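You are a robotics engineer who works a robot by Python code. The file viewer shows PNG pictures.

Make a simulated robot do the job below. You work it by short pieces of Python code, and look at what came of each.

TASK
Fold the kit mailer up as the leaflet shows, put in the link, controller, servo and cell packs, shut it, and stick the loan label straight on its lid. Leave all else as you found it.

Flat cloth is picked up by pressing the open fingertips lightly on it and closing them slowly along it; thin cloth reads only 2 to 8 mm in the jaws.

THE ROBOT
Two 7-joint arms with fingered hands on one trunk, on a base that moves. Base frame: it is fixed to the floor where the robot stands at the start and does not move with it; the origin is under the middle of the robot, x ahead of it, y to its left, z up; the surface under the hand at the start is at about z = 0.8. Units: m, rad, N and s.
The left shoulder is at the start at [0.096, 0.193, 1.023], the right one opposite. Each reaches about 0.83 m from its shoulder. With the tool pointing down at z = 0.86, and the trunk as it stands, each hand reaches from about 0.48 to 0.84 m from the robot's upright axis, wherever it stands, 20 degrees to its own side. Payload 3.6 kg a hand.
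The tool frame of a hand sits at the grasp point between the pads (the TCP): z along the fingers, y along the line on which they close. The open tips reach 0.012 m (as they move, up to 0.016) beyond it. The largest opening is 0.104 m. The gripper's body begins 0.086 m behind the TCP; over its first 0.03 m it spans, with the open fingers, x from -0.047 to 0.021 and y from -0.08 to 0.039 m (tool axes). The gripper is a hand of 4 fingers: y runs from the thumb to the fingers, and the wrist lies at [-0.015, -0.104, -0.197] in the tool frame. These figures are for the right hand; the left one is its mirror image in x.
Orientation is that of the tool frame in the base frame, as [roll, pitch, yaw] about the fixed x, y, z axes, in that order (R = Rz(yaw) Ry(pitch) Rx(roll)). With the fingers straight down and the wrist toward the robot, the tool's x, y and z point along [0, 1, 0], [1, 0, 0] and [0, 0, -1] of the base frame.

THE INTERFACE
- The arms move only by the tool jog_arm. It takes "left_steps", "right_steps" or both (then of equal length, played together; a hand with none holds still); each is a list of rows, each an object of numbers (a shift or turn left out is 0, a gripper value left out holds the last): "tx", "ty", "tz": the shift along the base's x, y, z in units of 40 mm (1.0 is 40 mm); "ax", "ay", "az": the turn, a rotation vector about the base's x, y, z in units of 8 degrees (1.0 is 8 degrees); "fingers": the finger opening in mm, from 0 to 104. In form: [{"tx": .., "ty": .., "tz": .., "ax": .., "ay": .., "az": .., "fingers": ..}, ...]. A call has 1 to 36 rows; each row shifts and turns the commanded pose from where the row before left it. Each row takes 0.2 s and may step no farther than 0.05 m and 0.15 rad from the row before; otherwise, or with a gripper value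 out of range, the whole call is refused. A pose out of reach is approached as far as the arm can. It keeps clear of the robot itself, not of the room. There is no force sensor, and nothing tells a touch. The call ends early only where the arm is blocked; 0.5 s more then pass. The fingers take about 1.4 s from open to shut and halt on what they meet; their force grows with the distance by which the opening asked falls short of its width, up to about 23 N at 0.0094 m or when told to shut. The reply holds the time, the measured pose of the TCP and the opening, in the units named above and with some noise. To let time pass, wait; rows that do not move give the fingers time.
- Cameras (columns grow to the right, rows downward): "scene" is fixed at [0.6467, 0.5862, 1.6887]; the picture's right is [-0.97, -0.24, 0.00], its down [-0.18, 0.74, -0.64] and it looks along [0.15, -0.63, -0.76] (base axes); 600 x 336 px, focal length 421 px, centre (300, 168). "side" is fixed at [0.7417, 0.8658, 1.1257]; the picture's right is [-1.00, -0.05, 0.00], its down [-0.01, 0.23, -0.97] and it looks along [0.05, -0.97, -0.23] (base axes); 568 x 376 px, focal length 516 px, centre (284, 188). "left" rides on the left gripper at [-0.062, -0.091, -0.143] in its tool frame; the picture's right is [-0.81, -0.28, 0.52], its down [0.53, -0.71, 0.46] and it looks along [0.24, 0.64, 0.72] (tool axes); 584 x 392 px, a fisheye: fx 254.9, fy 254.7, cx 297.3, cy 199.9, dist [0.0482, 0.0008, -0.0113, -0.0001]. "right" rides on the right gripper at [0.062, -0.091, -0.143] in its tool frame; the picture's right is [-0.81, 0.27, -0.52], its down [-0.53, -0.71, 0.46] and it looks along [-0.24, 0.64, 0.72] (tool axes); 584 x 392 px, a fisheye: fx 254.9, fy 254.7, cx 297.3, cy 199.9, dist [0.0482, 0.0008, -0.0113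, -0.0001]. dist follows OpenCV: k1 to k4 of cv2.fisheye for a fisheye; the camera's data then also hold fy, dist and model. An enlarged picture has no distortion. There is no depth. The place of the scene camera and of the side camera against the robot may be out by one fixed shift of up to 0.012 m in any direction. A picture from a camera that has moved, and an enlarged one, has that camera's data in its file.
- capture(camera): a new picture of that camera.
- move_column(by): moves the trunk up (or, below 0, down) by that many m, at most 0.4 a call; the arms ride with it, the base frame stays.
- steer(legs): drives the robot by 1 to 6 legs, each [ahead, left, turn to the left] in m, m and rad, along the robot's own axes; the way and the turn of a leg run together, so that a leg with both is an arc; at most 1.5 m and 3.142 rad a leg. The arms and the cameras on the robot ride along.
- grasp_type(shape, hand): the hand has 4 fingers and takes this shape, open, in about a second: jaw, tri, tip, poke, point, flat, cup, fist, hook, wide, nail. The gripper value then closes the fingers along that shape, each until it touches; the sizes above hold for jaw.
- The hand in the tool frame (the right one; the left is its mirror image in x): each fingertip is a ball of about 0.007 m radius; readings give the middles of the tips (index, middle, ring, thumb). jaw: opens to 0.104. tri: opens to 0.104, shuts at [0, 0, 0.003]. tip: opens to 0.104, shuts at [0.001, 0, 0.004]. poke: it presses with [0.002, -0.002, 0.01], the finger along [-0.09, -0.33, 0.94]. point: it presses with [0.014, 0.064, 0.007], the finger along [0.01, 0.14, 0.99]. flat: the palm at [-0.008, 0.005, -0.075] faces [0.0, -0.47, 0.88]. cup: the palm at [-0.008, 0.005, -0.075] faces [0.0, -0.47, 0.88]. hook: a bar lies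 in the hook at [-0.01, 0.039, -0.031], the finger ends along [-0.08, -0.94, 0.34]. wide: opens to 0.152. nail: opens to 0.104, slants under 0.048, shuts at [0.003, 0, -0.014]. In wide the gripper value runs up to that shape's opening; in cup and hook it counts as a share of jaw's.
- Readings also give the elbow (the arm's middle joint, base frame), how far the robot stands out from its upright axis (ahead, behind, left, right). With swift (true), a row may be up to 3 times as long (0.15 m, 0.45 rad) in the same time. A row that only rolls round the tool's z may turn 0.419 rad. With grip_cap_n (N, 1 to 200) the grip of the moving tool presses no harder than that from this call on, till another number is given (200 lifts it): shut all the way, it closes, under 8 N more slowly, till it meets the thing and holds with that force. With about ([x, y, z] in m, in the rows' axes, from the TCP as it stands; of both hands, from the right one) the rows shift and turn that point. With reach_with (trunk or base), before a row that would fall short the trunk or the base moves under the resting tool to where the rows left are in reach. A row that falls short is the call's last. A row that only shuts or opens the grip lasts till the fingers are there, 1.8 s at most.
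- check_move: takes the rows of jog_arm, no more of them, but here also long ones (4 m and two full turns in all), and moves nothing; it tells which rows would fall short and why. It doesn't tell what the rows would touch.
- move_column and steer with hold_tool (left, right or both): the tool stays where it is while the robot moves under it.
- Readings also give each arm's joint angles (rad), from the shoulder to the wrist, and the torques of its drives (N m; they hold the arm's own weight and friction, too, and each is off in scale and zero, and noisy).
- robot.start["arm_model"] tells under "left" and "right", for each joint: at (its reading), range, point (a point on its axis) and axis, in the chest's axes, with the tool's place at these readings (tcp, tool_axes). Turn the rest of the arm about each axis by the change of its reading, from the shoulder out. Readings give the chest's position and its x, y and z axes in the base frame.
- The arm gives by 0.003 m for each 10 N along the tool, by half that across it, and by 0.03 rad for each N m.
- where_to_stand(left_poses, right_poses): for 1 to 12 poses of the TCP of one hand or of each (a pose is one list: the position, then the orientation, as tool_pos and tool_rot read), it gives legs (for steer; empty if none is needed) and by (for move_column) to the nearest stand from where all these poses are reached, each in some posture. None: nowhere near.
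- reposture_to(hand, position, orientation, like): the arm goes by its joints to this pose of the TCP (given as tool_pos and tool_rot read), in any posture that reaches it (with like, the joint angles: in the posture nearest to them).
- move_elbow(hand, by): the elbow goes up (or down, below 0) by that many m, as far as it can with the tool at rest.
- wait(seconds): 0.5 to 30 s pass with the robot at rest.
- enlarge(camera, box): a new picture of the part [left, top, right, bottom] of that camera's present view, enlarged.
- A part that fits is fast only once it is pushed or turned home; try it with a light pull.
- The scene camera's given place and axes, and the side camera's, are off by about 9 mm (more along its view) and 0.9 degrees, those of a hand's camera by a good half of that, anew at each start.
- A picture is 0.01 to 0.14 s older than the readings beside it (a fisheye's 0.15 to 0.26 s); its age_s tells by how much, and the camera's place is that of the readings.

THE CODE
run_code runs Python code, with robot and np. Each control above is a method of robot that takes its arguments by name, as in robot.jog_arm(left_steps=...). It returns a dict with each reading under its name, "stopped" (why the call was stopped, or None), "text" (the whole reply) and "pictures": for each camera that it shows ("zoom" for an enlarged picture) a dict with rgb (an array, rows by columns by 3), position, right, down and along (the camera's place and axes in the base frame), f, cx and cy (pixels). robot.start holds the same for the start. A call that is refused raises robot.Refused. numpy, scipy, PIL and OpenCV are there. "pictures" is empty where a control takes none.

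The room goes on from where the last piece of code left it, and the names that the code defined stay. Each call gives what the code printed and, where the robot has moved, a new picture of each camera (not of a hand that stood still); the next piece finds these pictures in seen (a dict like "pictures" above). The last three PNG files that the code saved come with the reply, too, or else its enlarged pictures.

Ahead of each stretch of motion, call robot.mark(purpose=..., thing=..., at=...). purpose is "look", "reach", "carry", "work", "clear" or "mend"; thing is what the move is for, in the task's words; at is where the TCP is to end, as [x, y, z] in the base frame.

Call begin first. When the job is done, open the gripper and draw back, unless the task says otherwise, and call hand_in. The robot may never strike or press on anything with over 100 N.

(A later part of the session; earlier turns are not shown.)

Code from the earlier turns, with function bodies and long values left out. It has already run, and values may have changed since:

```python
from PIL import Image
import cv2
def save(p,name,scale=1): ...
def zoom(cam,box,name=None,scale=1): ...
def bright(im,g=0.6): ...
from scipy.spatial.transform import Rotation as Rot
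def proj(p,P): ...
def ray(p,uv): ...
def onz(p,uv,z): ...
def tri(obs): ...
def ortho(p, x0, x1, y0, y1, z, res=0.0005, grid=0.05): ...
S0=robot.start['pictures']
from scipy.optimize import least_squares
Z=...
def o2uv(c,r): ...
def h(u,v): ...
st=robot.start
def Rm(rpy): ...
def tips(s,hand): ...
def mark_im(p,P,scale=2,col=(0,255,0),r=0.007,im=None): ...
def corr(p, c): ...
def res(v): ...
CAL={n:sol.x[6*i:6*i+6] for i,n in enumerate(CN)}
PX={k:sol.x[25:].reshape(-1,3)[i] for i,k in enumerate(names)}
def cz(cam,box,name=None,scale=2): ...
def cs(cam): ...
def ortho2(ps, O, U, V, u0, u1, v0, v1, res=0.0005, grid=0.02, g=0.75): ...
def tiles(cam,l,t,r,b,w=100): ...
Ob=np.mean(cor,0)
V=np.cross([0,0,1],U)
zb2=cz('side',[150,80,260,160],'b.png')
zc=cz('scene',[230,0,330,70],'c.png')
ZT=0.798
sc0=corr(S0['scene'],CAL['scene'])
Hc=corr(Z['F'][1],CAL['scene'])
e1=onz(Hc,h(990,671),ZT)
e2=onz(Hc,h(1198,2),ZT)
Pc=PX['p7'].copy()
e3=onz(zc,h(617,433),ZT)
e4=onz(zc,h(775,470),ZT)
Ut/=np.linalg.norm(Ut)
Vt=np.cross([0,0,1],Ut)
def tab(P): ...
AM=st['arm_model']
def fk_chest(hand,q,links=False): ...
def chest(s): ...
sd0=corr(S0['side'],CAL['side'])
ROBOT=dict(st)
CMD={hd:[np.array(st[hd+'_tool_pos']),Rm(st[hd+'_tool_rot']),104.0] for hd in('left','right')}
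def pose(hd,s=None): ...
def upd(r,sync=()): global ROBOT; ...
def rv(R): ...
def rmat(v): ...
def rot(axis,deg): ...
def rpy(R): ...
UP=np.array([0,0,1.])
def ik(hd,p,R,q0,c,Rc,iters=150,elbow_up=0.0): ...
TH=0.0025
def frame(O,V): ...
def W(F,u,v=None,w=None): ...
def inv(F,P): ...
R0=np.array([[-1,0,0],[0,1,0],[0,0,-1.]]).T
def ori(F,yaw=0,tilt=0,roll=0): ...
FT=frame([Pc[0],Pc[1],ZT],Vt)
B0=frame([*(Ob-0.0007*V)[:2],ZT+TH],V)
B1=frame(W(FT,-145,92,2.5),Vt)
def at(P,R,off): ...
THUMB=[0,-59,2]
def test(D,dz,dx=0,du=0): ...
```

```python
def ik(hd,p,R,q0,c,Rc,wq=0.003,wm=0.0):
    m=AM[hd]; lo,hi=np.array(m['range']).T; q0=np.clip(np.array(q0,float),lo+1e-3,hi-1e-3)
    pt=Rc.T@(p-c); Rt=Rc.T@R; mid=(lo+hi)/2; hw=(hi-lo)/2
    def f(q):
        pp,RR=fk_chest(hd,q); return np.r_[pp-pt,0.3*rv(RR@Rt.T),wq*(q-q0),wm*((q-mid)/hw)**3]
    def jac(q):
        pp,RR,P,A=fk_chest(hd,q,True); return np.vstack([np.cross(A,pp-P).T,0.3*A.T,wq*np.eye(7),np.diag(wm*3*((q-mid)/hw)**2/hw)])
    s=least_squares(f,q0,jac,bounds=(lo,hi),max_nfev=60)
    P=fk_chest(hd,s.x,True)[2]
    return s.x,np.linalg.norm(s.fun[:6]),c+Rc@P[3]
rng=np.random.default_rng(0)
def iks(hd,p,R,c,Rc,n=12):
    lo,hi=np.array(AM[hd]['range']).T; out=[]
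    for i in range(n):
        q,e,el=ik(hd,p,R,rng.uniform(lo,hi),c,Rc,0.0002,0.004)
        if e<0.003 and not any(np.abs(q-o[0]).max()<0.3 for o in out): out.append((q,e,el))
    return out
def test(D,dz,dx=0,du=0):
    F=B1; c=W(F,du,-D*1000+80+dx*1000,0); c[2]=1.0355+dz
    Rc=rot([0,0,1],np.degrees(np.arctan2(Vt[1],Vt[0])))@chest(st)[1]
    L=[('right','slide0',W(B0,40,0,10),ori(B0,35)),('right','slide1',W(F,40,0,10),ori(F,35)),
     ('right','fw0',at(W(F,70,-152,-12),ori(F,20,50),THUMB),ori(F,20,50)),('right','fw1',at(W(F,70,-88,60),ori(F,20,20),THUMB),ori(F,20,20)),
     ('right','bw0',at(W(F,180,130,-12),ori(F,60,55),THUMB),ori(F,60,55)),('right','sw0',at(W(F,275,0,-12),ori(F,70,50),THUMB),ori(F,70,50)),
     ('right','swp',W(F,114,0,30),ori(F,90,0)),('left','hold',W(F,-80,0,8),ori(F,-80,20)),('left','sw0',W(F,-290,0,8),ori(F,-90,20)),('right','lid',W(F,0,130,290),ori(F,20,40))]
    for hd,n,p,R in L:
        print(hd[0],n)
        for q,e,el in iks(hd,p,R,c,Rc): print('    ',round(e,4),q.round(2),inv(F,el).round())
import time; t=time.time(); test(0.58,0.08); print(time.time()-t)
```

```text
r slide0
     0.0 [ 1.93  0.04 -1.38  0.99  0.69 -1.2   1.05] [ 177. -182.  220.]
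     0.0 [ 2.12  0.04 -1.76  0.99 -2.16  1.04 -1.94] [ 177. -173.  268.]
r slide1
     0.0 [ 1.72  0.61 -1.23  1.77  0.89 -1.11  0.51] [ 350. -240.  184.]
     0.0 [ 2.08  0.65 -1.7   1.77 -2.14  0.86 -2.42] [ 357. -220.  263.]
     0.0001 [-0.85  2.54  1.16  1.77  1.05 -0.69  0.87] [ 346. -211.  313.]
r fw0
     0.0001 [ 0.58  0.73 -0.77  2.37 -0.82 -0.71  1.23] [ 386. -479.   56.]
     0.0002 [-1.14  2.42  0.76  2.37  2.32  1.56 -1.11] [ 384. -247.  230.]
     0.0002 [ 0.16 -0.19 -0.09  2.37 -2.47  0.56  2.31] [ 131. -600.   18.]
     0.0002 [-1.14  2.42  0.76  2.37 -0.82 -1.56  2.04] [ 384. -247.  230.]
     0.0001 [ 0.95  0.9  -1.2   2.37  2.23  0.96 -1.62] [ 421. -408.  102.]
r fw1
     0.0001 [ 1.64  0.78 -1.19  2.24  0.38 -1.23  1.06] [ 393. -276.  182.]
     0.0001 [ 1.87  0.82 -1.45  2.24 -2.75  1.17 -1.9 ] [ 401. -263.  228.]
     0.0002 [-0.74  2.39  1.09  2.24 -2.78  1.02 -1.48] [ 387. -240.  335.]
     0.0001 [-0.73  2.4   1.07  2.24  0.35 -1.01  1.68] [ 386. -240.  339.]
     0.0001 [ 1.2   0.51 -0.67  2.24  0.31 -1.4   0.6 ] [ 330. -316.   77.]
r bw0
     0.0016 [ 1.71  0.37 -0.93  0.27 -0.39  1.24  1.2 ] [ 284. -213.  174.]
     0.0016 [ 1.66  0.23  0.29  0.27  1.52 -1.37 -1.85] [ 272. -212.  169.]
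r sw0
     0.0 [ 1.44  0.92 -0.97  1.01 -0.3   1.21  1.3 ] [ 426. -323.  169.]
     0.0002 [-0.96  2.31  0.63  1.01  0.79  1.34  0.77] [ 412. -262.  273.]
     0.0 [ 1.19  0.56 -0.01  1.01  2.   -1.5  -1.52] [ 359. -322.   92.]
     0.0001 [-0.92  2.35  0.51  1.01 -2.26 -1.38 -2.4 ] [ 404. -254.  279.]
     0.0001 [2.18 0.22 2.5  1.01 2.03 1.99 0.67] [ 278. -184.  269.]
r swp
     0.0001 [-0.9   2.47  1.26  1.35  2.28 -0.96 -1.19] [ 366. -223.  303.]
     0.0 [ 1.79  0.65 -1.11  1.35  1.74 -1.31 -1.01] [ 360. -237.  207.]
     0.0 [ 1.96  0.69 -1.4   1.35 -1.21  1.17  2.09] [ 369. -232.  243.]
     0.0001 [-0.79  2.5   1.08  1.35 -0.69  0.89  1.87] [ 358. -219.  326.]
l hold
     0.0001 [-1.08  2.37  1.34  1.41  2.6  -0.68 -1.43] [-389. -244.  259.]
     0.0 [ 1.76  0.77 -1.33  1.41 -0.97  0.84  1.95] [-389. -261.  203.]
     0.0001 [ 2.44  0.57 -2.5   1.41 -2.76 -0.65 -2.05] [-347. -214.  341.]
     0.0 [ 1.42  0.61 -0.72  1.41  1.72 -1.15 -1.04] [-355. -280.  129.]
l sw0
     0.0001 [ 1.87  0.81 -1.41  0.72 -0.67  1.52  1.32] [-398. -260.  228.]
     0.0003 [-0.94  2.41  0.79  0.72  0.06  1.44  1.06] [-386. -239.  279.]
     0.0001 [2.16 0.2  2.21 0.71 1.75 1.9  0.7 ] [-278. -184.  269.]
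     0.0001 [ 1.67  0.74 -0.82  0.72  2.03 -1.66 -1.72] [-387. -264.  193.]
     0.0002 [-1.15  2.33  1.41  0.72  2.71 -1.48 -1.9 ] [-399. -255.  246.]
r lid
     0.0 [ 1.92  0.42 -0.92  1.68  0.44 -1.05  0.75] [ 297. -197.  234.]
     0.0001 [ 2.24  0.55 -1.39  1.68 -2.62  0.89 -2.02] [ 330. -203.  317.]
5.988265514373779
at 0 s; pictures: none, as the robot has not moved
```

```python
def show(hds=('left','right'),F=None):
    F=F or B1
    for hd in hds:
        p,R=pose(hd)
        print(hd,'pos',inv(F,p).round(1),'err',((p-CMD[hd][0])@F['M']*1000).round(1),'rerr',np.degrees(rv(R@CMD[hd][1].T)@F['M']).round(1),'grip',ROBOT[hd+'_grip_width'],'q',np.round(ROBOT[hd+'_joint angles'],2),'elb',inv(F,ROBOT[hd+'_elbow']).round())
robot.mark(purpose='reach',thing='kit mailer',at=list(W(B0,40,0,200)))
r=upd(robot.move_column(by=0.08),('left','right'))
print(r['chest position'],r['chest axes'],r['trunk travel left (down, up)'])
def drive_to(P,heading,**kw):
    x,y,th=ROBOT['robot x, y, heading']; d=np.array([P[0]-x,P[1]-y]); dth=heading-th
    # arc leg: constant body velocity
    Rr=np.array([[np.cos(th),np.sin(th)],[-np.sin(th),np.cos(th)]]); b=Rr@d
    if abs(dth)>1e-4:
        A=np.array([[np.sin(dth),-(1-np.cos(dth))],[1-np.cos(dth),np.sin(dth)]])/dth; b=np.linalg.solve(A,b)
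    return upd(robot.steer(legs=[[float(b[0]),float(b[1]),float(dth)]],**kw))
HT=np.arctan2(Vt[1],Vt[0])
back=0.0801-(r['chest position'][0]-r['robot x, y, heading'][0]); print('chest back by',back)
P=W(B1,0,-580+back*1000,0); print(P)
r=drive_to(P,HT); upd(r,('left','right')); print(r['text'])
```

```text
[0.0645, 0.0002, 1.1096] [[0.8415, 0.0, -0.5403], [0.0, 1.0, 0.0], [0.5403, 0.0, 0.8415]] [-0.33, 0.206]
chest back by 0.01630000000000001
[ 0.00319903 -0.40172066  0.8005    ]
time: 6.0
left_tool_pos: [0.5434, -0.2925, 1.1142]
left_tool_rot: [3.142, 0.003, 1.424]
left_grip_width: 0.1035
left_shape: jaw
left_fingertips: [[-0.0059, 0.0578, 0.0031], [0.0111, 0.0586, 0.0042], [0.0277, 0.06, 0.0001], [0.0, -0.0592, 0.0022]]
left_joint angles: [2.066, 0.752, -0.707, 1.92, 1.166, -2.011, 0.85]
left_joint torques: [13.1, 0.54, 5.77, -0.3, -0.52, 0.53, 0.19]
left_elbow: [0.3812, -0.0672, 1.1031]
right_tool_pos: [0.4409, -0.783, 1.0744]
right_tool_rot: [-3.141, 0.0, 1.424]
right_grip_width: 0.1036
right_shape: jaw
right_fingertips: [[0.0069, 0.058, 0.0035], [-0.0109, 0.0583, 0.0043], [-0.0286, 0.0591, -0.0003], [0.0001, -0.0591, 0.0019]]
right_joint angles: [0.449, 2.087, 0.398, 2.021, 1.742, -1.033, 0.696]
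right_joint torques: [8.35, 11.17, 7.93, -3.83, -0.34, 0.29, 0.02]
right_elbow: [0.0641, -0.8824, 1.2584]
trunk travel left (down, up): [-0.33, 0.206]
robot x, y, heading: [0.0018, -0.4132, -0.15]
stands out: [0.592, 0.278, 0.47, 0.537]
chest position: [0.0688, -0.4199, 1.1104]
chest axes: [[0.8325, -0.1228, -0.5402], [0.1461, 0.9893, 0.0002], [0.5344, -0.0791, 0.8415]]
at 6 s; pictures: scene, right, left, side
```

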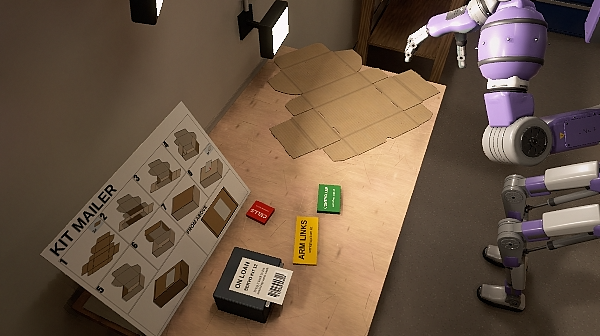

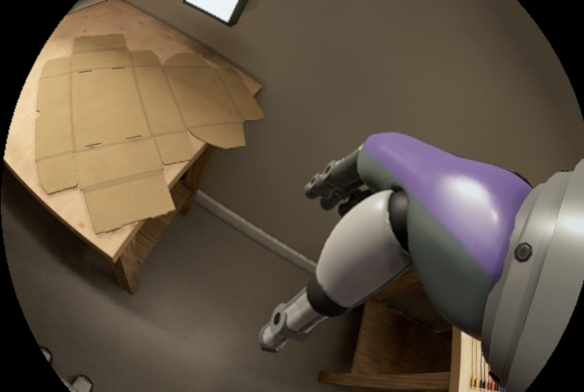

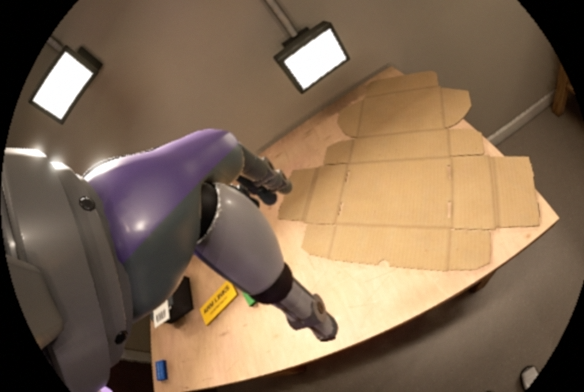

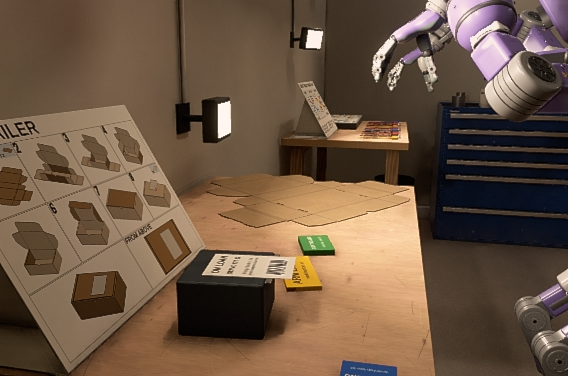

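```python
def mir(P): return [(-u,v) for u,v in P]
PAN={}
def addp(n,par,poly,a,b): PAN[n]=dict(par=par,poly=np.array(poly,float),a=np.array(a,float),b=np.array(b,float))
# hinge a->b oriented so that a positive turn lifts the panel
addp('base',None,[(-118,-77),(118,-77),(118,77),(-118,77)],(0,0),(1,0))
addp('F','base',[(-116,-77),(-116,-155),(-11,-155),(-8,-147),(0,-144),(8,-147),(11,-155),(116,-155),(116,-77)],(1,-77),(0,-77))
addp('B','base',[(-116,77),(-116,154),(116,154),(116,77)],(0,77),(1,77))
addp('lid','B',[(-107.5,154),(-107.5,302),(107.5,302),(107.5,154)],(0,154),(1,154))
addp('tuck','lid',[(-103,302),(-103,352),(-97,367),(-82,374),(82,374),(97,367),(103,352),(103,302)],(0,302),(1,302))
for s,n in((1,'R'),(-1,'L')):
    def ad(name,par,poly,u):
        addp(name+n,par,[(s*a,b) for a,b in poly],(s*u,s*1),(s*u,0))
    ad('eF','F',[(116,-80),(188,-80),(188,-137),(163,-150),(116,-153)],116)
    ad('eB','B',[(116,80),(188,80),(188,136),(163,149),(116,152)],116)
    ad('S','base',[(118,-77),(197,-77),(197,77),(118,77)],118)
    ad('T','S'+n,[(197,-74),(203.5,-74),(203.5,74),(197,74)],197)
    ad('I','T'+n,[(203.5,-73),(280,-71),(280,-54),(283,-53),(283,-26),(280,-25),(280,25),(283,26),(283,53),(280,54),(280,71),(203.5,73)],203.5)
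    ad('d','lid',[(107.5,156),(120,158),(135,166),(150,181),(163,198),(176,220),(176,272),(107.5,296)],107.5)
def ptf(n,A):
    p=PAN[n]
    if p['par'] is None: return np.eye(3),np.zeros(3)
    R,t=ptf(p['par'],A); a=np.r_[p['a'],-1.25]; d=np.r_[p['b']-p['a'],0]
    Ri=rot(d,A.get(n,0)); return R@Ri,R@(a-Ri@a)+t
def pp(n,A,uv,w=0):
    R,t=ptf(n,A); return R@np.array([uv[0],uv[1],w],float)+t
def polys(A):
    out={}
    for n,p in PAN.items():
        R,t=ptf(n,A); out[n]=np.c_[p['poly'],np.zeros(len(p['poly']))]@R.T+t
    return out
def overlay(p,F,A,scale=2,only=None,col=(0,255,255),g=0.8,extra=None):
    im=np.array(Image.fromarray(bright(p['rgb'],g)).resize((int(p['rgb'].shape[1]*scale),int(p['rgb'].shape[0]*scale)),Image.BICUBIC))
    for n,P in polys(A).items():
        if only is not None and n not in only: continue
        Q=np.vstack([np.linspace(P[i],P[(i+1)%len(P)],8) for i in range(len(P))]); X=W(F,Q)
        if ((X-p['position'])@p['along']).min()<0.01 and 'dist' not in p: continue
        uv=((proj(p,X)+.5)*scale-.5); cv2.polylines(im,[np.round(uv*8).astype(np.int32)],True,col,1,cv2.LINE_AA,3)
    if extra is not None: mark_im(p,extra,scale,im=im)
    return im
ANG={}
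HP=[]
zl=cz('left',[270,60,570,300]); zr=cz('right',[20,20,280,280])
save(overlay(zl,B0,ANG),'a.png'); save(overlay(zr,B0,ANG),'b.png')
```

```text
at 6 s; pictures: a.png, b.png
```

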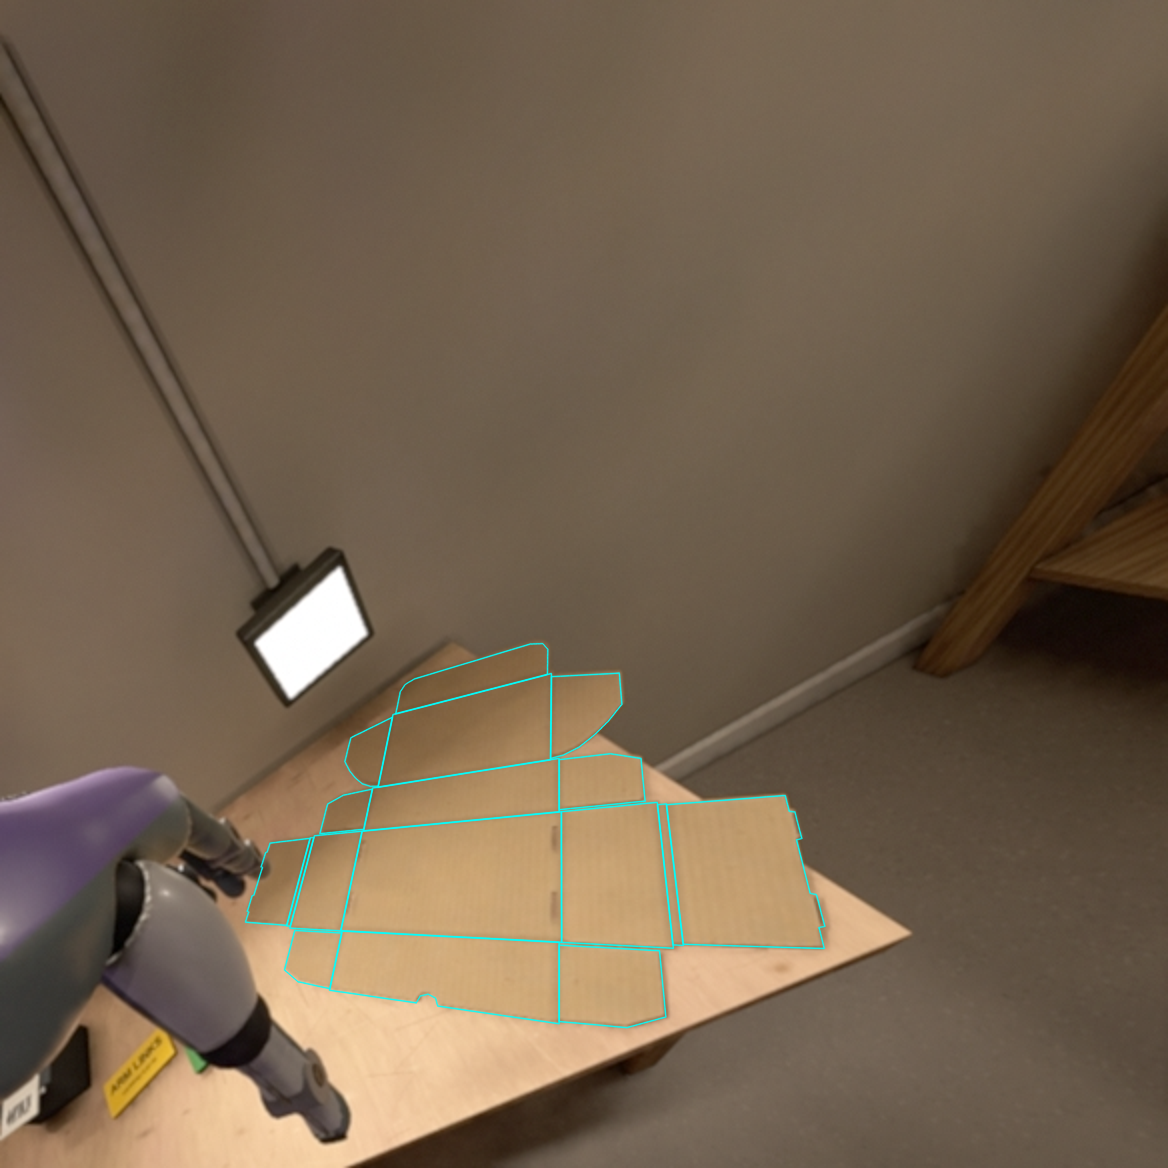

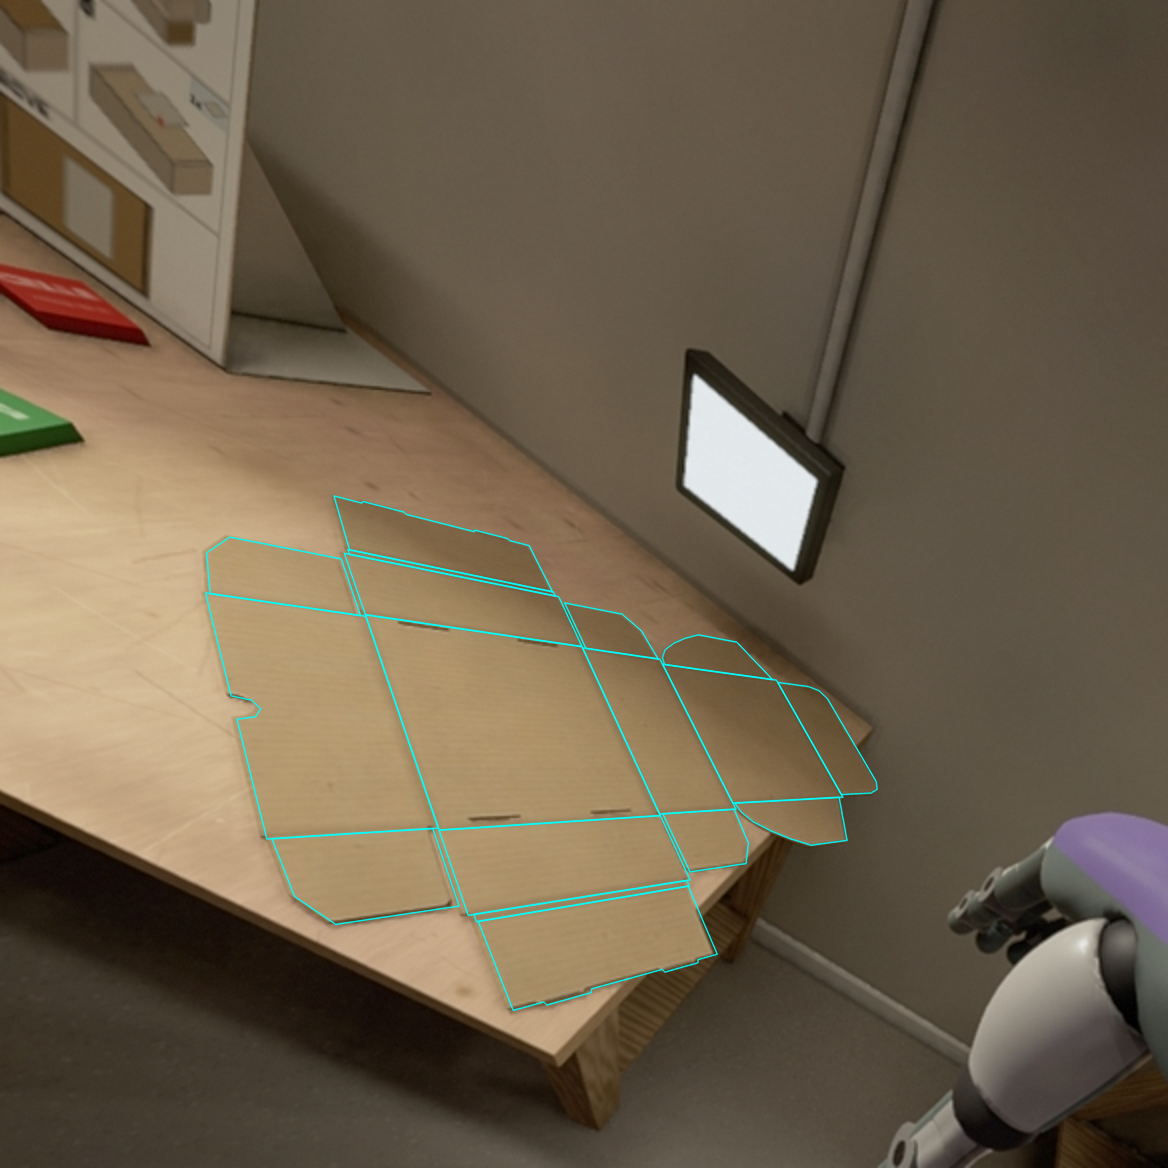

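```python
def samp(hd,wps,start=None):
    # wps: list of (p,R,fingers[,step mm[,step deg]]) ; None keeps the last value
    p,R,f=start or CMD[hd]; out=[]
    for w in wps:
        p2=p if w[0] is None else np.array(w[0],float); R2=R if w[1] is None else w[1]; f2=f if len(w)<3 or w[2] is None else w[2]
        s=w[3] if len(w)>3 else 35; a=w[4] if len(w)>4 else 7.5
        d=rv(R2@R.T); n=max(1,int(np.ceil(max(np.linalg.norm(p2-p)*1000/s,np.degrees(np.linalg.norm(d))/a)-1e-6)))
        for i in range(1,n+1): out.append((p+(p2-p)*i/n,rmat(d*i/n)@R,f+(f2-f)*i/n))
        p,R,f=p2,R2,f2
    return out
def torows(hd,S):
    p,R,f=CMD[hd]; rows=[]
    for p2,R2,f2 in S:
        t=(p2-p)/0.04; a=np.degrees(rv(R2@R.T))/8
        row=dict(tx=t[0],ty=t[1],tz=t[2],ax=a[0],ay=a[1],az=a[2]); row={k:float(round(v,5)) for k,v in row.items()}
        if abs(f2-f)>1e-6: row['fingers']=float(round(f2,2))
        rows.append(row); p,R,f=p2,R2,f2
    return rows
def play(SS,check=False,**kw):
    n=max(len(S) for S in SS.values())
    SS={hd:S+[S[-1]]*(n-len(S)) for hd,S in SS.items()}
    if check:
        for hd,S in SS.items():
            k=int(np.ceil(n/36)); Q=S[k-1::k]+([S[-1]] if n%k else [])
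            print(hd,n,'rows:',robot.check_move(**{hd+'_steps':torows(hd,Q[:36])})['text'])
        return
    for i in range(0,n,36):
        args={hd+'_steps':torows(hd,S[i:i+36]) for hd,S in SS.items()}
        r=upd(robot.jog_arm(**args,**kw))
        for hd,S in SS.items(): CMD[hd]=list(S[min(i+35,n-1)])
        if r.get('stopped'):
            print(r['text'][:400])
            for hd in SS: CMD[hd][0],CMD[hd][1]=pose(hd)
            return r
    return r
def go(left=None,right=None,check=False,**kw):
    return play({hd:samp(hd,w) for hd,w in(('left',left),('right',right)) if w},check,**kw)
def repost(hd,p,R,like=None):
    kw={} if like is None else dict(like=[float(x) for x in like])
    r=upd(robot.reposture_to(hand=hd,position=[float(x) for x in p],orientation=[float(x) for x in rpy(R)],**kw))
    CMD[hd][0]=np.array(p);CMD[hd][1]=R; return r
def mk(purpose,thing,P): robot.mark(purpose=purpose,thing=thing,at=[float(round(x,4)) for x in P])
Ps=W(B0,45,-5,55); Rs=ori(B0,35)
c,Rc=chest(ROBOT)
for q,e,el in iks('right',Ps,Rs,c,Rc): print(q.round(2),e,inv(B1,el).round())
go(right=[(Ps,Rs,104),(W(B0,45,-5,10),Rs)],check=True)
```

```text
[ 1.84  0.05 -1.19  1.12  0.6  -1.38  0.99] 0.00014877902906822887 [ 187. -176.  215.]
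[ 2.14  0.09 -1.74  1.12 -2.11  1.14 -1.91] 2.446004759517618e-05 [ 195. -164.  294.]
right 16 rows: right hand would fall short: row 10, 11, 12, 13, 14 (row 10: joint 2 at its end (1 is at the shoulder); short by 0.031 m and 0.0 rad; another posture of the arm reaches the last pose; with reach_with the robot looks for a place from which the rows are in reach)
right fingertips at the last pose, as now bent (base frame): [[0.734, -0.462, 0.807], [0.733, -0.479, 0.806], [0.73, -0.496, 0.81], [0.618, -0.448, 0.808]]
at 6 s; pictures: scene, side
```

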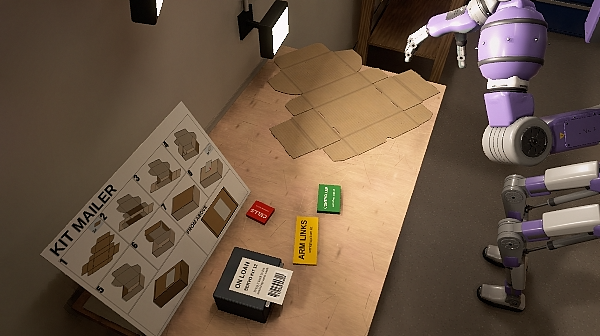

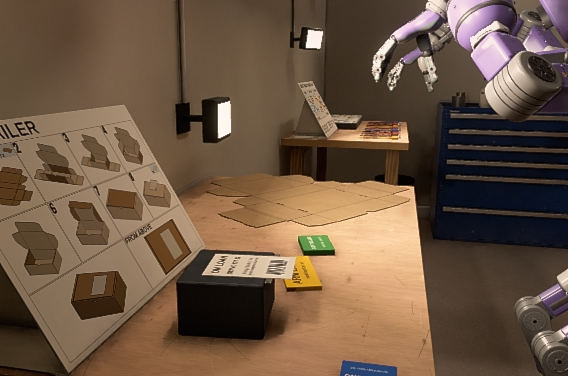

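```python
mk('reach','kit mailer',W(B0,45,-5,11))
repost('right',W(B0,45,-5,85),Rs,[1.9,0.08,-1.25,1.15,0.6,-1.38,0.99])
go(right=[(W(B0,45,-5,16),Rs,None,25)])
show(F=B0); print(ROBOT['right_fingertips'],ROBOT['right_joint torques'],ROBOT['chest position'])
def tz(hd,F): return inv(F,tips(ROBOT,hd)).round(1)
print(tz('right',B0))
def crop(cam,P,wid,name=None,scale=2):
    p=corr(robot.capture(camera=cam)['pictures'][cam],CAL[cam]) if False else None
    base=corr((seen if cam in seen else S0)[cam],CAL[cam]) if cam in('scene','side') else camnow(cam)
    uv=proj(base,P); H,Wd=base['rgb'].shape[:2]; hh=wid*(H/Wd if cam in('scene','side') else 1)
    l=np.clip(uv[0]-wid/2,0,Wd-wid); t=np.clip(uv[1]-hh/2,0,H-hh)
    return cz(cam,[l,t,l+wid,t+hh],name,scale)
def camnow(cam): return corr(robot.capture(camera=cam)['pictures'][cam],CAL[cam])
z=crop('side',W(B0,45,0,30),100); save(mark_im(z,tips(ROBOT,'right')),'a.png')
```

```text
left pos [  20.8 -215.9  313.7] err [-0.1 -0.1  0. ] rerr [0. 0. 0.] grip 0.1035 q [ 2.07  0.75 -0.71  1.92  1.17 -2.01  0.85] elb [ -26. -489.  303.]
right pos [44.5 -5.8 16.7] err [-0.5 -0.8  0.7] rerr [ 0.1  0.1 -0. ] grip 0.104 q [ 1.76  0.04 -1.19  1.09  0.53 -1.32  1.  ] elb [ 404. -107.  195.]
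[[0.0069, 0.058, 0.0035], [-0.0109, 0.0583, 0.0043], [-0.0286, 0.0591, -0.0003], [0.0001, -0.0591, 0.0019]] [17.62, -0.84, 6.65, 3.42, -0.58, 0.22, 0.07] [0.069, -0.4198, 1.1099]
[[  5.6  37.7  13.3]
 [ 20.   48.2  12.5]
 [ 34.   59.   17.1]
 [ 78.2 -54.3  14.7]]
at 11 s; pictures: scene, right, side, a.png
```

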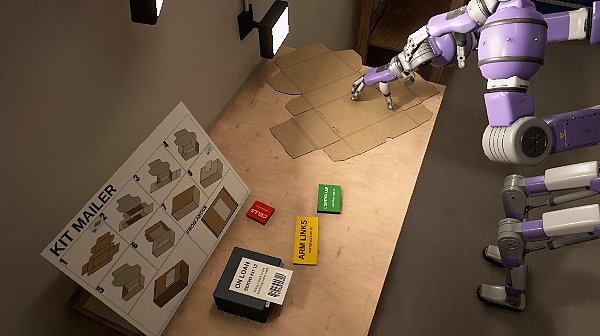

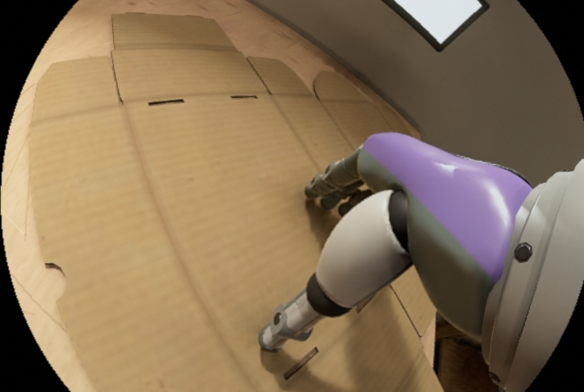

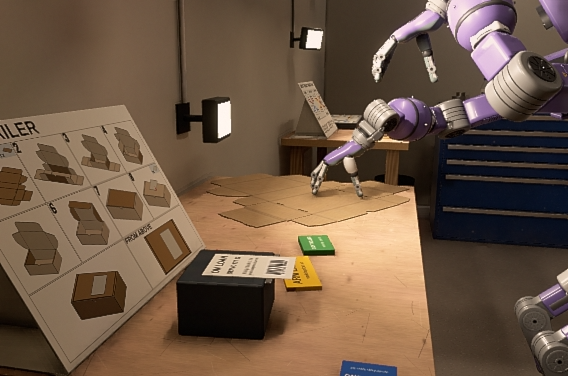

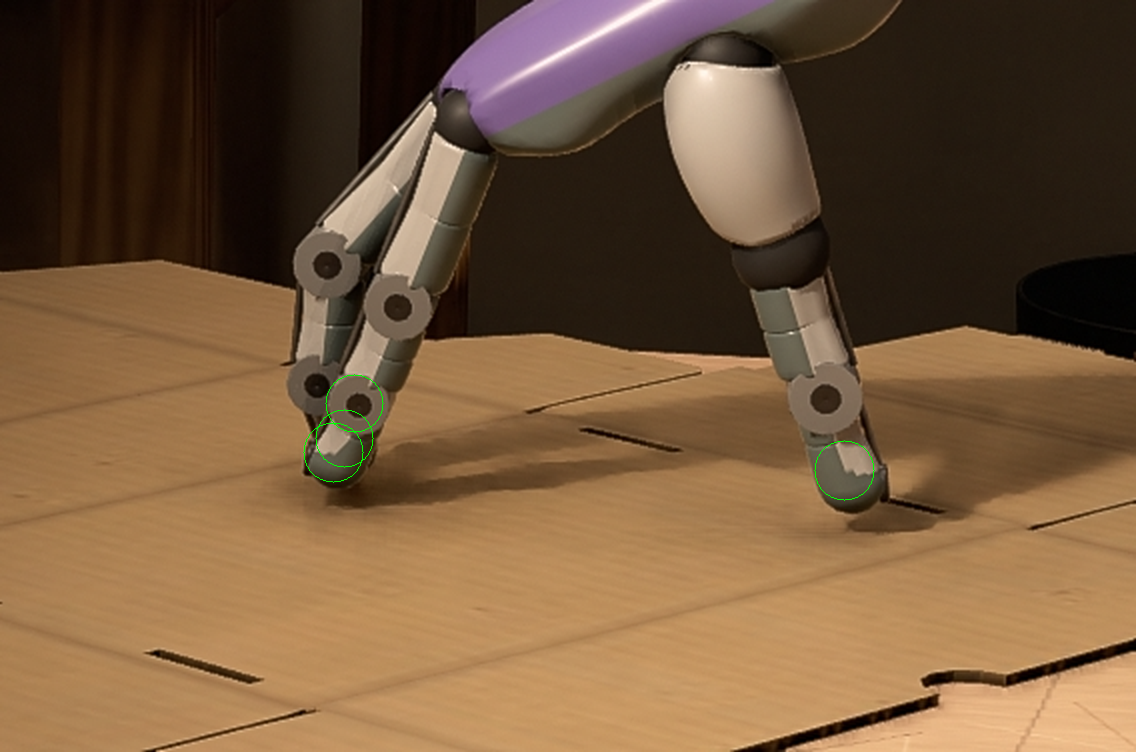

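```python
def jacT(hd):
    c,Rc=chest(ROBOT); pp_,RR,P,A=fk_chest(hd,ROBOT[hd+'_joint angles'],True)
    return np.cross(A,pp_-P)@Rc.T
def force(hd,tau0,F=None):
    d=np.array(ROBOT[hd+'_joint torques'])-tau0; Wt=np.array([1,1,1,1,3,3,3.])
    f=np.linalg.lstsq(jacT(hd)*Wt[:,None],d*Wt,rcond=None)[0]; return (f@(F or B1)['M']).round(1)
tau0=np.array(ROBOT['right_joint torques'])
mk('work','kit mailer',W(B0,45,-5,9))
go(right=[(W(B0,45,-5,9),Rs)])
show(['right'],F=B0); print(ROBOT['right_fingertips'],ROBOT['right_joint torques'],force('right',tau0)); print(tz('right',B0))
```

```text
right pos [44.7 -6.2 13.2] err [-0.3 -1.2  4.2] rerr [ 0.5  0.6 -0. ] grip 0.1032 q [ 1.75  0.04 -1.19  1.09  0.52 -1.31  1.  ] elb [ 405. -109.  190.]
[[0.0069, 0.058, 0.0035], [-0.0108, 0.0595, 0.0028], [-0.0286, 0.0591, -0.0003], [0.0001, -0.0591, 0.0019]] [13.84, -0.27, 5.22, 2.29, 0.04, 0.03, 0.11] [-0.9  0.8 -6.9]
[[  5.7  37.4  10.5]
 [ 19.4  48.8  11.2]
 [ 34.2  58.6  14.2]
 [ 78.4 -54.7  10.5]]
at 12 s; pictures: scene, right, side
```

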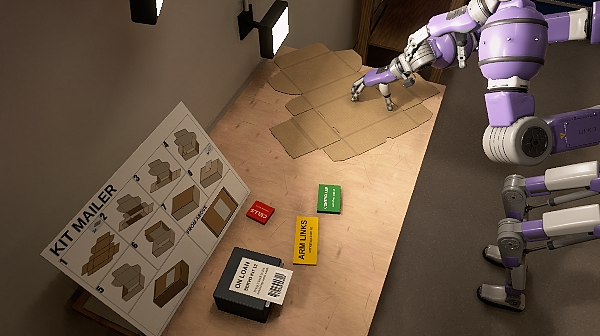

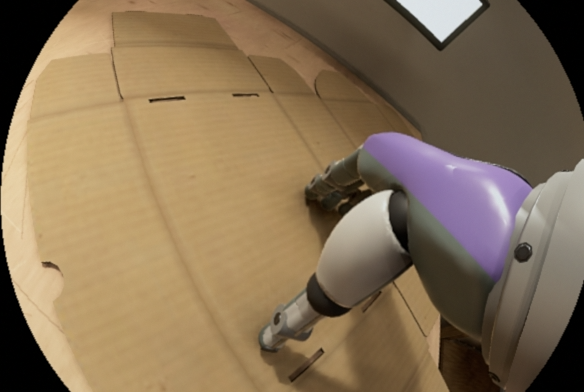

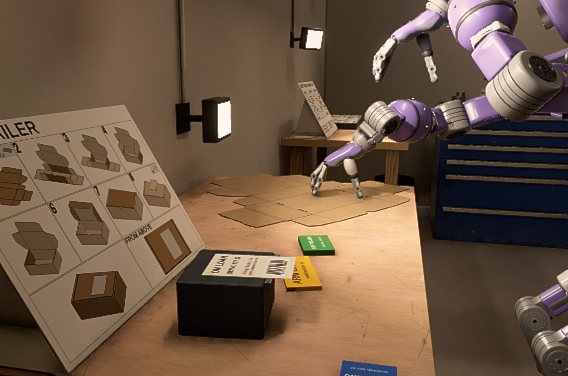

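```python
def spheres(hd,p,R,f):
    s=1 if hd=='right' else -1; y=f/2+7; out=[]
    def cap(a,b,r0,r1,tag):
        a=np.array(a,float);b=np.array(b,float); n=max(2,int(np.linalg.norm(b-a)/6)+1)
        for t in np.linspace(0,1,n): out.append((a+(b-a)*t,r0+(r1-r0)*t,tag))
    k=1-f/104
    for x,zt,bul,tag in((7,3.5,1+10*k,'idx'),(-11,4,13+8*k,'mid'),(-28,0,9+8*k,'ring')):
        m=np.array([x,32,-78.]);t=np.array([x,y,zt]); md=(m+t)/2+[0,bul,0]
        cap(m,md,11,10,tag);cap(md,t,10,8.5,tag)
    m=np.array([0,-30,-93.]);t=np.array([0,-y,2.5]); md=(m+t)/2+[0,-12*k,0]
    cap(m,md,17,12,'thumb');cap(md,t,11,9,'thumb')
    for x in(3,-29): cap((x,20,-88),(x,-40,-135),18,20,'palm')
    cap((-15,-62,-143),(-15,-104,-198),38,42,'wrist'); cap((62,-91,-143),(66,-102,-156),20,22,'cam')
    C=np.array([o[0] for o in out])*[s,1,1]
    return p+C@R.T/1000,np.array([o[1] for o in out]),np.array([o[2] for o in out])
from matplotlib.path import Path as MP
def pdist(n,A,Q):
    R,t=ptf(n,A); L=(Q-t)@R; P=PAN[n]['poly']; ins=MP(P).contains_points(L[:,:2])
    a=P; b=np.roll(P,-1,0); d=b-a; tt=np.clip(((L[:,None,:2]-a)*d).sum(-1)/(d*d).sum(-1),0,1)
    e=np.linalg.norm(L[:,None,:2]-(a+tt[...,None]*d),axis=-1).min(1); e[ins]=0
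    return np.hypot(e,L[:,2]+1.25)-1.25
def clear(hd,p,R,f,F,A,lim=12):
    C,r,tg=spheres(hd,p,R,f); Q=inv(F,C); o=[]
    for n in PAN:
        d=pdist(n,A,Q)-r
        for t in dict.fromkeys(tg):
            m=d[tg==t].min()
            if m<lim: o.append('%s-%s:%.0f'%(t,n,m))
    T=inv(FT,C); d=np.linalg.norm(np.c_[np.maximum(T[:,0],0),np.maximum(-T[:,1],0),np.maximum(T[:,2],0)],axis=1)-r
    if d.min()<lim: o.append('%s-table:%.0f'%(tg[d.argmin()],d.min()))
    return ' '.join(o)
def hh(a,b):
    A=spheres('left',*a);B=spheres('right',*b); d=np.linalg.norm(A[0][:,None]-B[0][None],axis=-1)*1000-A[1][:,None]-B[1][None]
    i,j=np.unravel_index(d.argmin(),d.shape); return '%s/%s:%.0f'%(A[2][i],B[2][j],d.min())
Lpre=(W(B1,-150,-10,110),ori(B1,-75,0),104)
Rend=(W(B1,45,-5,9.5),ori(B1,35),104,15,3)
SL=samp('left',[Lpre+(25,6)]); SR=samp('right',[Rend])
print(len(SL),len(SR),[hh(SL[min(i,len(SL)-1)],SR[min(i,len(SR)-1)]) for i in range(max(len(SL),len(SR)))])
go(left=[Lpre+(25,6)],right=[Rend],check=True)
```

```text
Traceback (most recent call last):
  File "code20", line 17, in <module>
    from matplotlib.path import Path as MP
ModuleNotFoundError: No module named 'matplotlib'
at 12 s; pictures: none, as the robot has not moved
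```

```python
def inside(P,X):
    a=P;b=np.roll(P,-1,0); x=X[:,0:1];y=X[:,1:2]
    cr=((a[:,1]>y)!=(b[:,1]>y))&(x<(b[:,0]-a[:,0])*(y-a[:,1])/(b[:,1]-a[:,1]+1e-12)+a[:,0])
    return cr.sum(1)%2==1
def pdist(n,A,Q):
    R,t=ptf(n,A); L=(Q-t)@R; P=PAN[n]['poly']; ins=inside(P,L[:,:2])
    a=P; b=np.roll(P,-1,0); d=b-a; tt=np.clip(((L[:,None,:2]-a)*d).sum(-1)/(d*d).sum(-1),0,1)
    e=np.linalg.norm(L[:,None,:2]-(a+tt[...,None]*d),axis=-1).min(1); e[ins]=0
    return np.hypot(e,L[:,2]+1.25)-1.25
def clear(hd,p,R,f,F,A,lim=12):
    C,r,tg=spheres(hd,p,R,f); Q=inv(F,C); o=[]
    for n in PAN:
        d=pdist(n,A,Q)-r
        for t in dict.fromkeys(tg):
            m=d[tg==t].min()
            if m<lim: o.append('%s-%s:%.0f'%(t,n,m))
    T=inv(FT,C); d=np.linalg.norm(np.c_[np.maximum(T[:,0],0),np.maximum(-T[:,1],0),np.maximum(T[:,2],0)],axis=1)-r
    if d.min()<lim: o.append('%s-table:%.0f'%(tg[d.argmin()],d.min()))
    return ' '.join(o)
def hh(a,b):
    A=spheres('left',*a);B=spheres('right',*b); d=np.linalg.norm(A[0][:,None]-B[0][None],axis=-1)*1000-A[1][:,None]-B[1][None]
    i,j=np.unravel_index(d.argmin(),d.shape); return '%s/%s:%.0f'%(A[2][i],B[2][j],d.min())
Lpre=(W(B1,-190,-30,130),ori(B1,-70,0),104)
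Rend=(W(B1,45,-5,9.5),ori(B1,35),104,12,3)
SL=samp('left',[Lpre+(28,6)]); SR=samp('right',[Rend])
print(len(SL),len(SR),[hh(SL[min(i,len(SL)-1)],SR[min(i,len(SR)-1)]) for i in range(max(len(SL),len(SR)))])
go(left=[Lpre+(28,6)],right=[Rend],check=True)
```

```text
12 13 ['idx/cam:120', 'idx/cam:112', 'idx/cam:107', 'idx/cam:105', 'idx/cam:105', 'idx/cam:108', 'idx/cam:113', 'idx/cam:120', 'idx/cam:128', 'idx/cam:137', 'idx/palm:137', 'idx/palm:137', 'idx/palm:141']
left 13 rows: every row is in reach
left fingertips at the last pose, as now bent (base frame): [[0.565, -0.355, 0.926], [0.582, -0.353, 0.925], [0.599, -0.35, 0.929], [0.548, -0.239, 0.927]]
right 13 rows: every row is in reach
right fingertips at the last pose, as now bent (base frame): [[0.597, -0.502, 0.806], [0.606, -0.517, 0.806], [0.613, -0.532, 0.809], [0.495, -0.559, 0.807]]
at 12 s; pictures: scene, side
```

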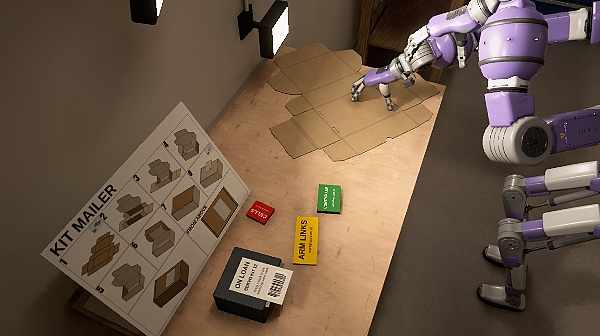

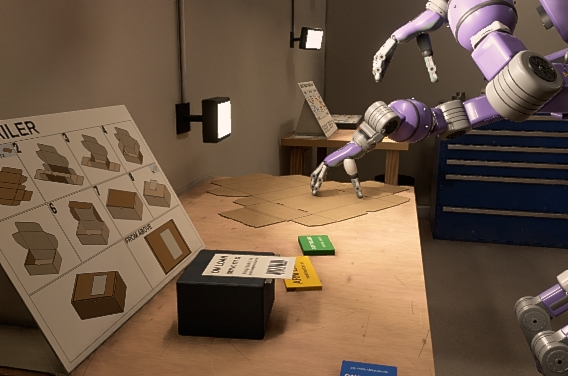

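```python
mk('carry','kit mailer',Rend[0])
go(left=[Lpre+(28,6)],right=[Rend]); show(); print(tz('right',B1))
def view(F,A,cams=('scene','side'),P=None,wid=None,only=None):
    P=W(F,0,40,50) if P is None else P; out={}
    for cam,n in zip(cams,'abc'):
        w=(wid or {}).get(cam,dict(scene=220,side=240,left=260,right=260)[cam])
        z=crop(cam,P,w); out[cam]=z; save(overlay(z,F,A,only=only),n+'.png')
    return out
ZZ=view(B1,ANG)
```

```text
left pos [-189.7  -31.   128.7] err [ 0.3 -1.  -1.3] rerr [ 0.2 -0.3  0.2] grip 0.1035 q [ 1.63  0.89 -0.75  1.69  1.65 -1.45 -0.57] elb [-421. -291.  212.]
right pos [43.  -3.4 12.2] err [-2.   1.6  2.7] rerr [ 0.7  0.4 -0.2] grip 0.1038 q [ 1.63  0.63 -1.19  1.82  0.86 -1.14  0.54] elb [ 360. -236.  178.]
[[  4.2  40.3   9.5]
 [ 17.7  52.3   9.7]
 [ 32.8  61.4  13.4]
 [ 77.2 -53.4  10.3]]
at 15 s; pictures: scene, right, left, side, a.png, b.png
```

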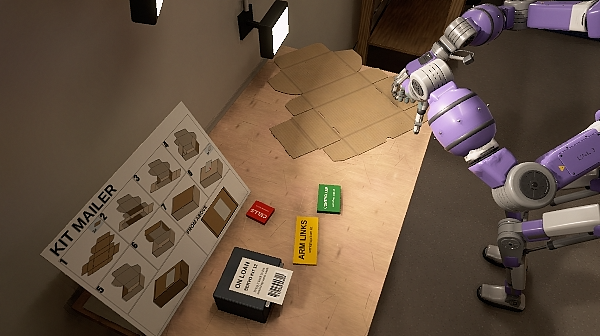

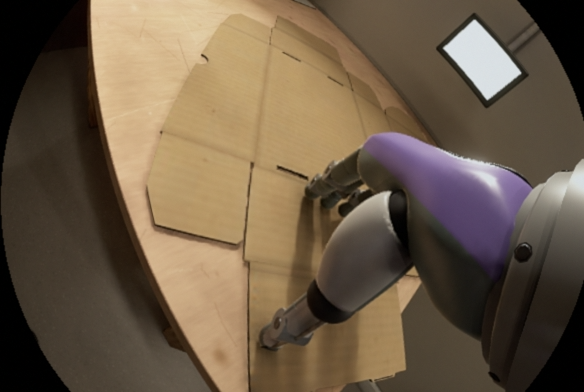

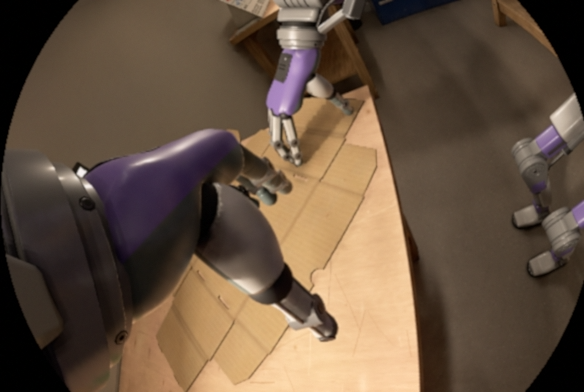

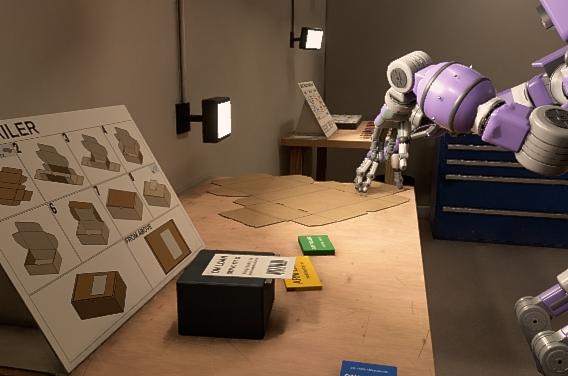

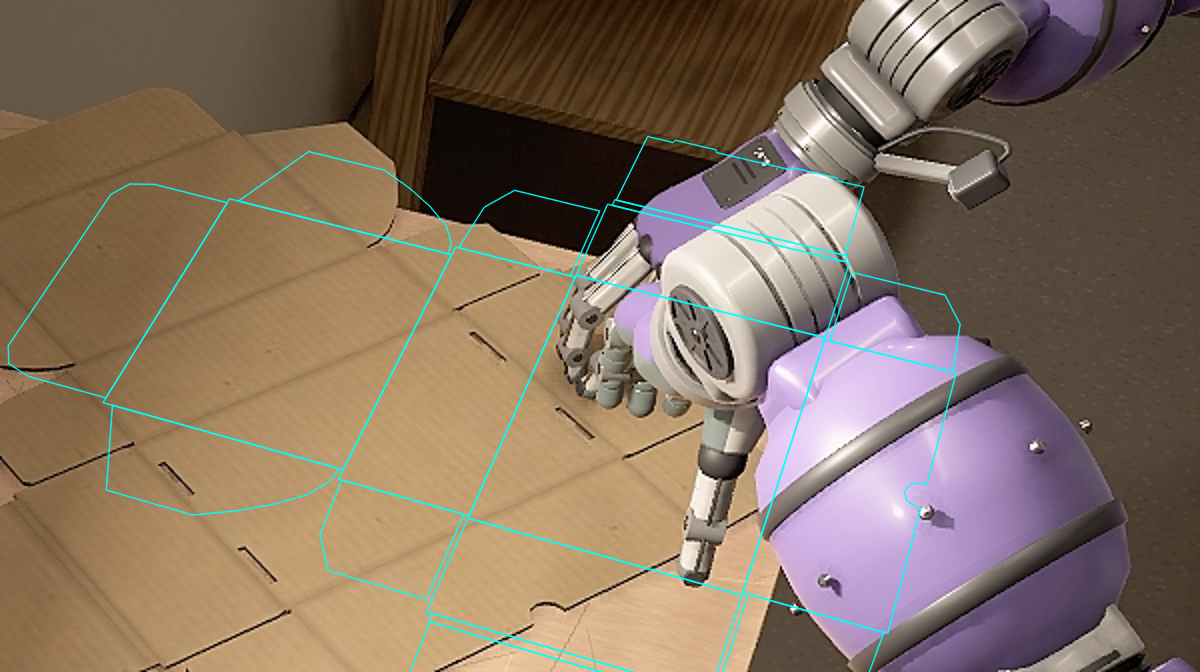

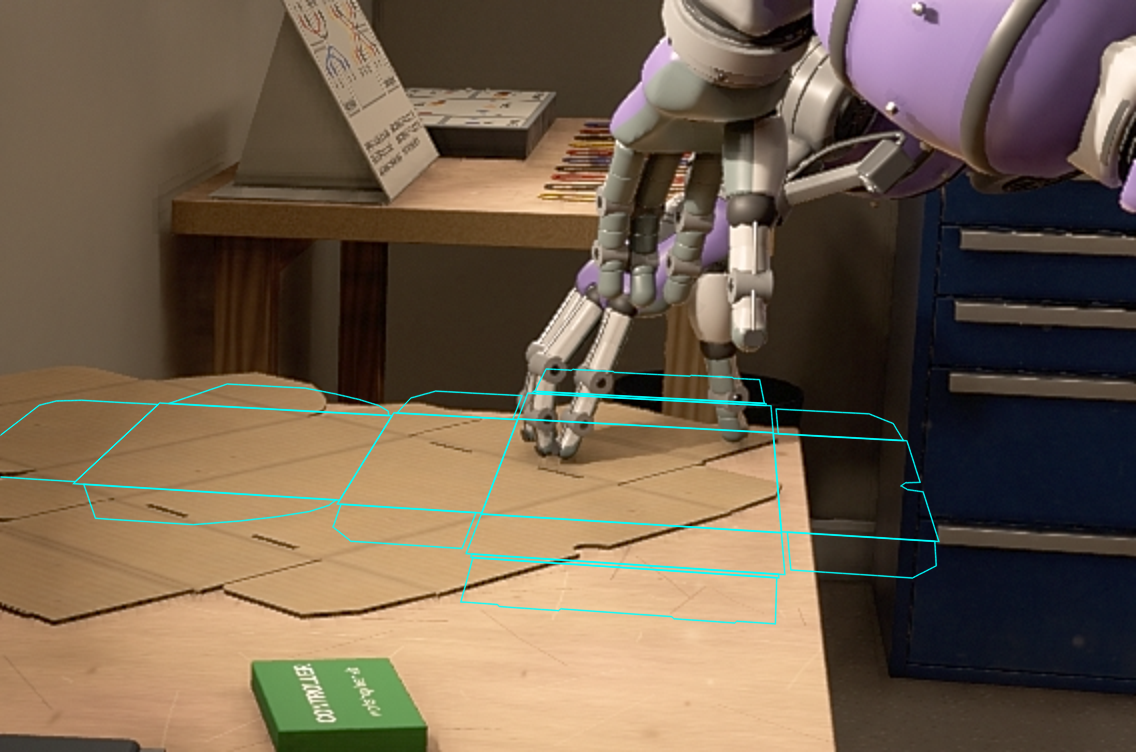

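```python
z=crop('scene',W(B0,0,60,0),200); save(overlay(z,B0,ANG),'a.png')
z=crop('side',tips(ROBOT,'right')[0]*0.5+tips(ROBOT,'right')[3]*0.5,70); save(bright(z['rgb']),'b.png',2)
z=cz('right',[230,280,330,380]); save(bright(z['rgb']),'c.png',1.5)
```

```text
at 15 s; pictures: a.png, b.png, c.png
```

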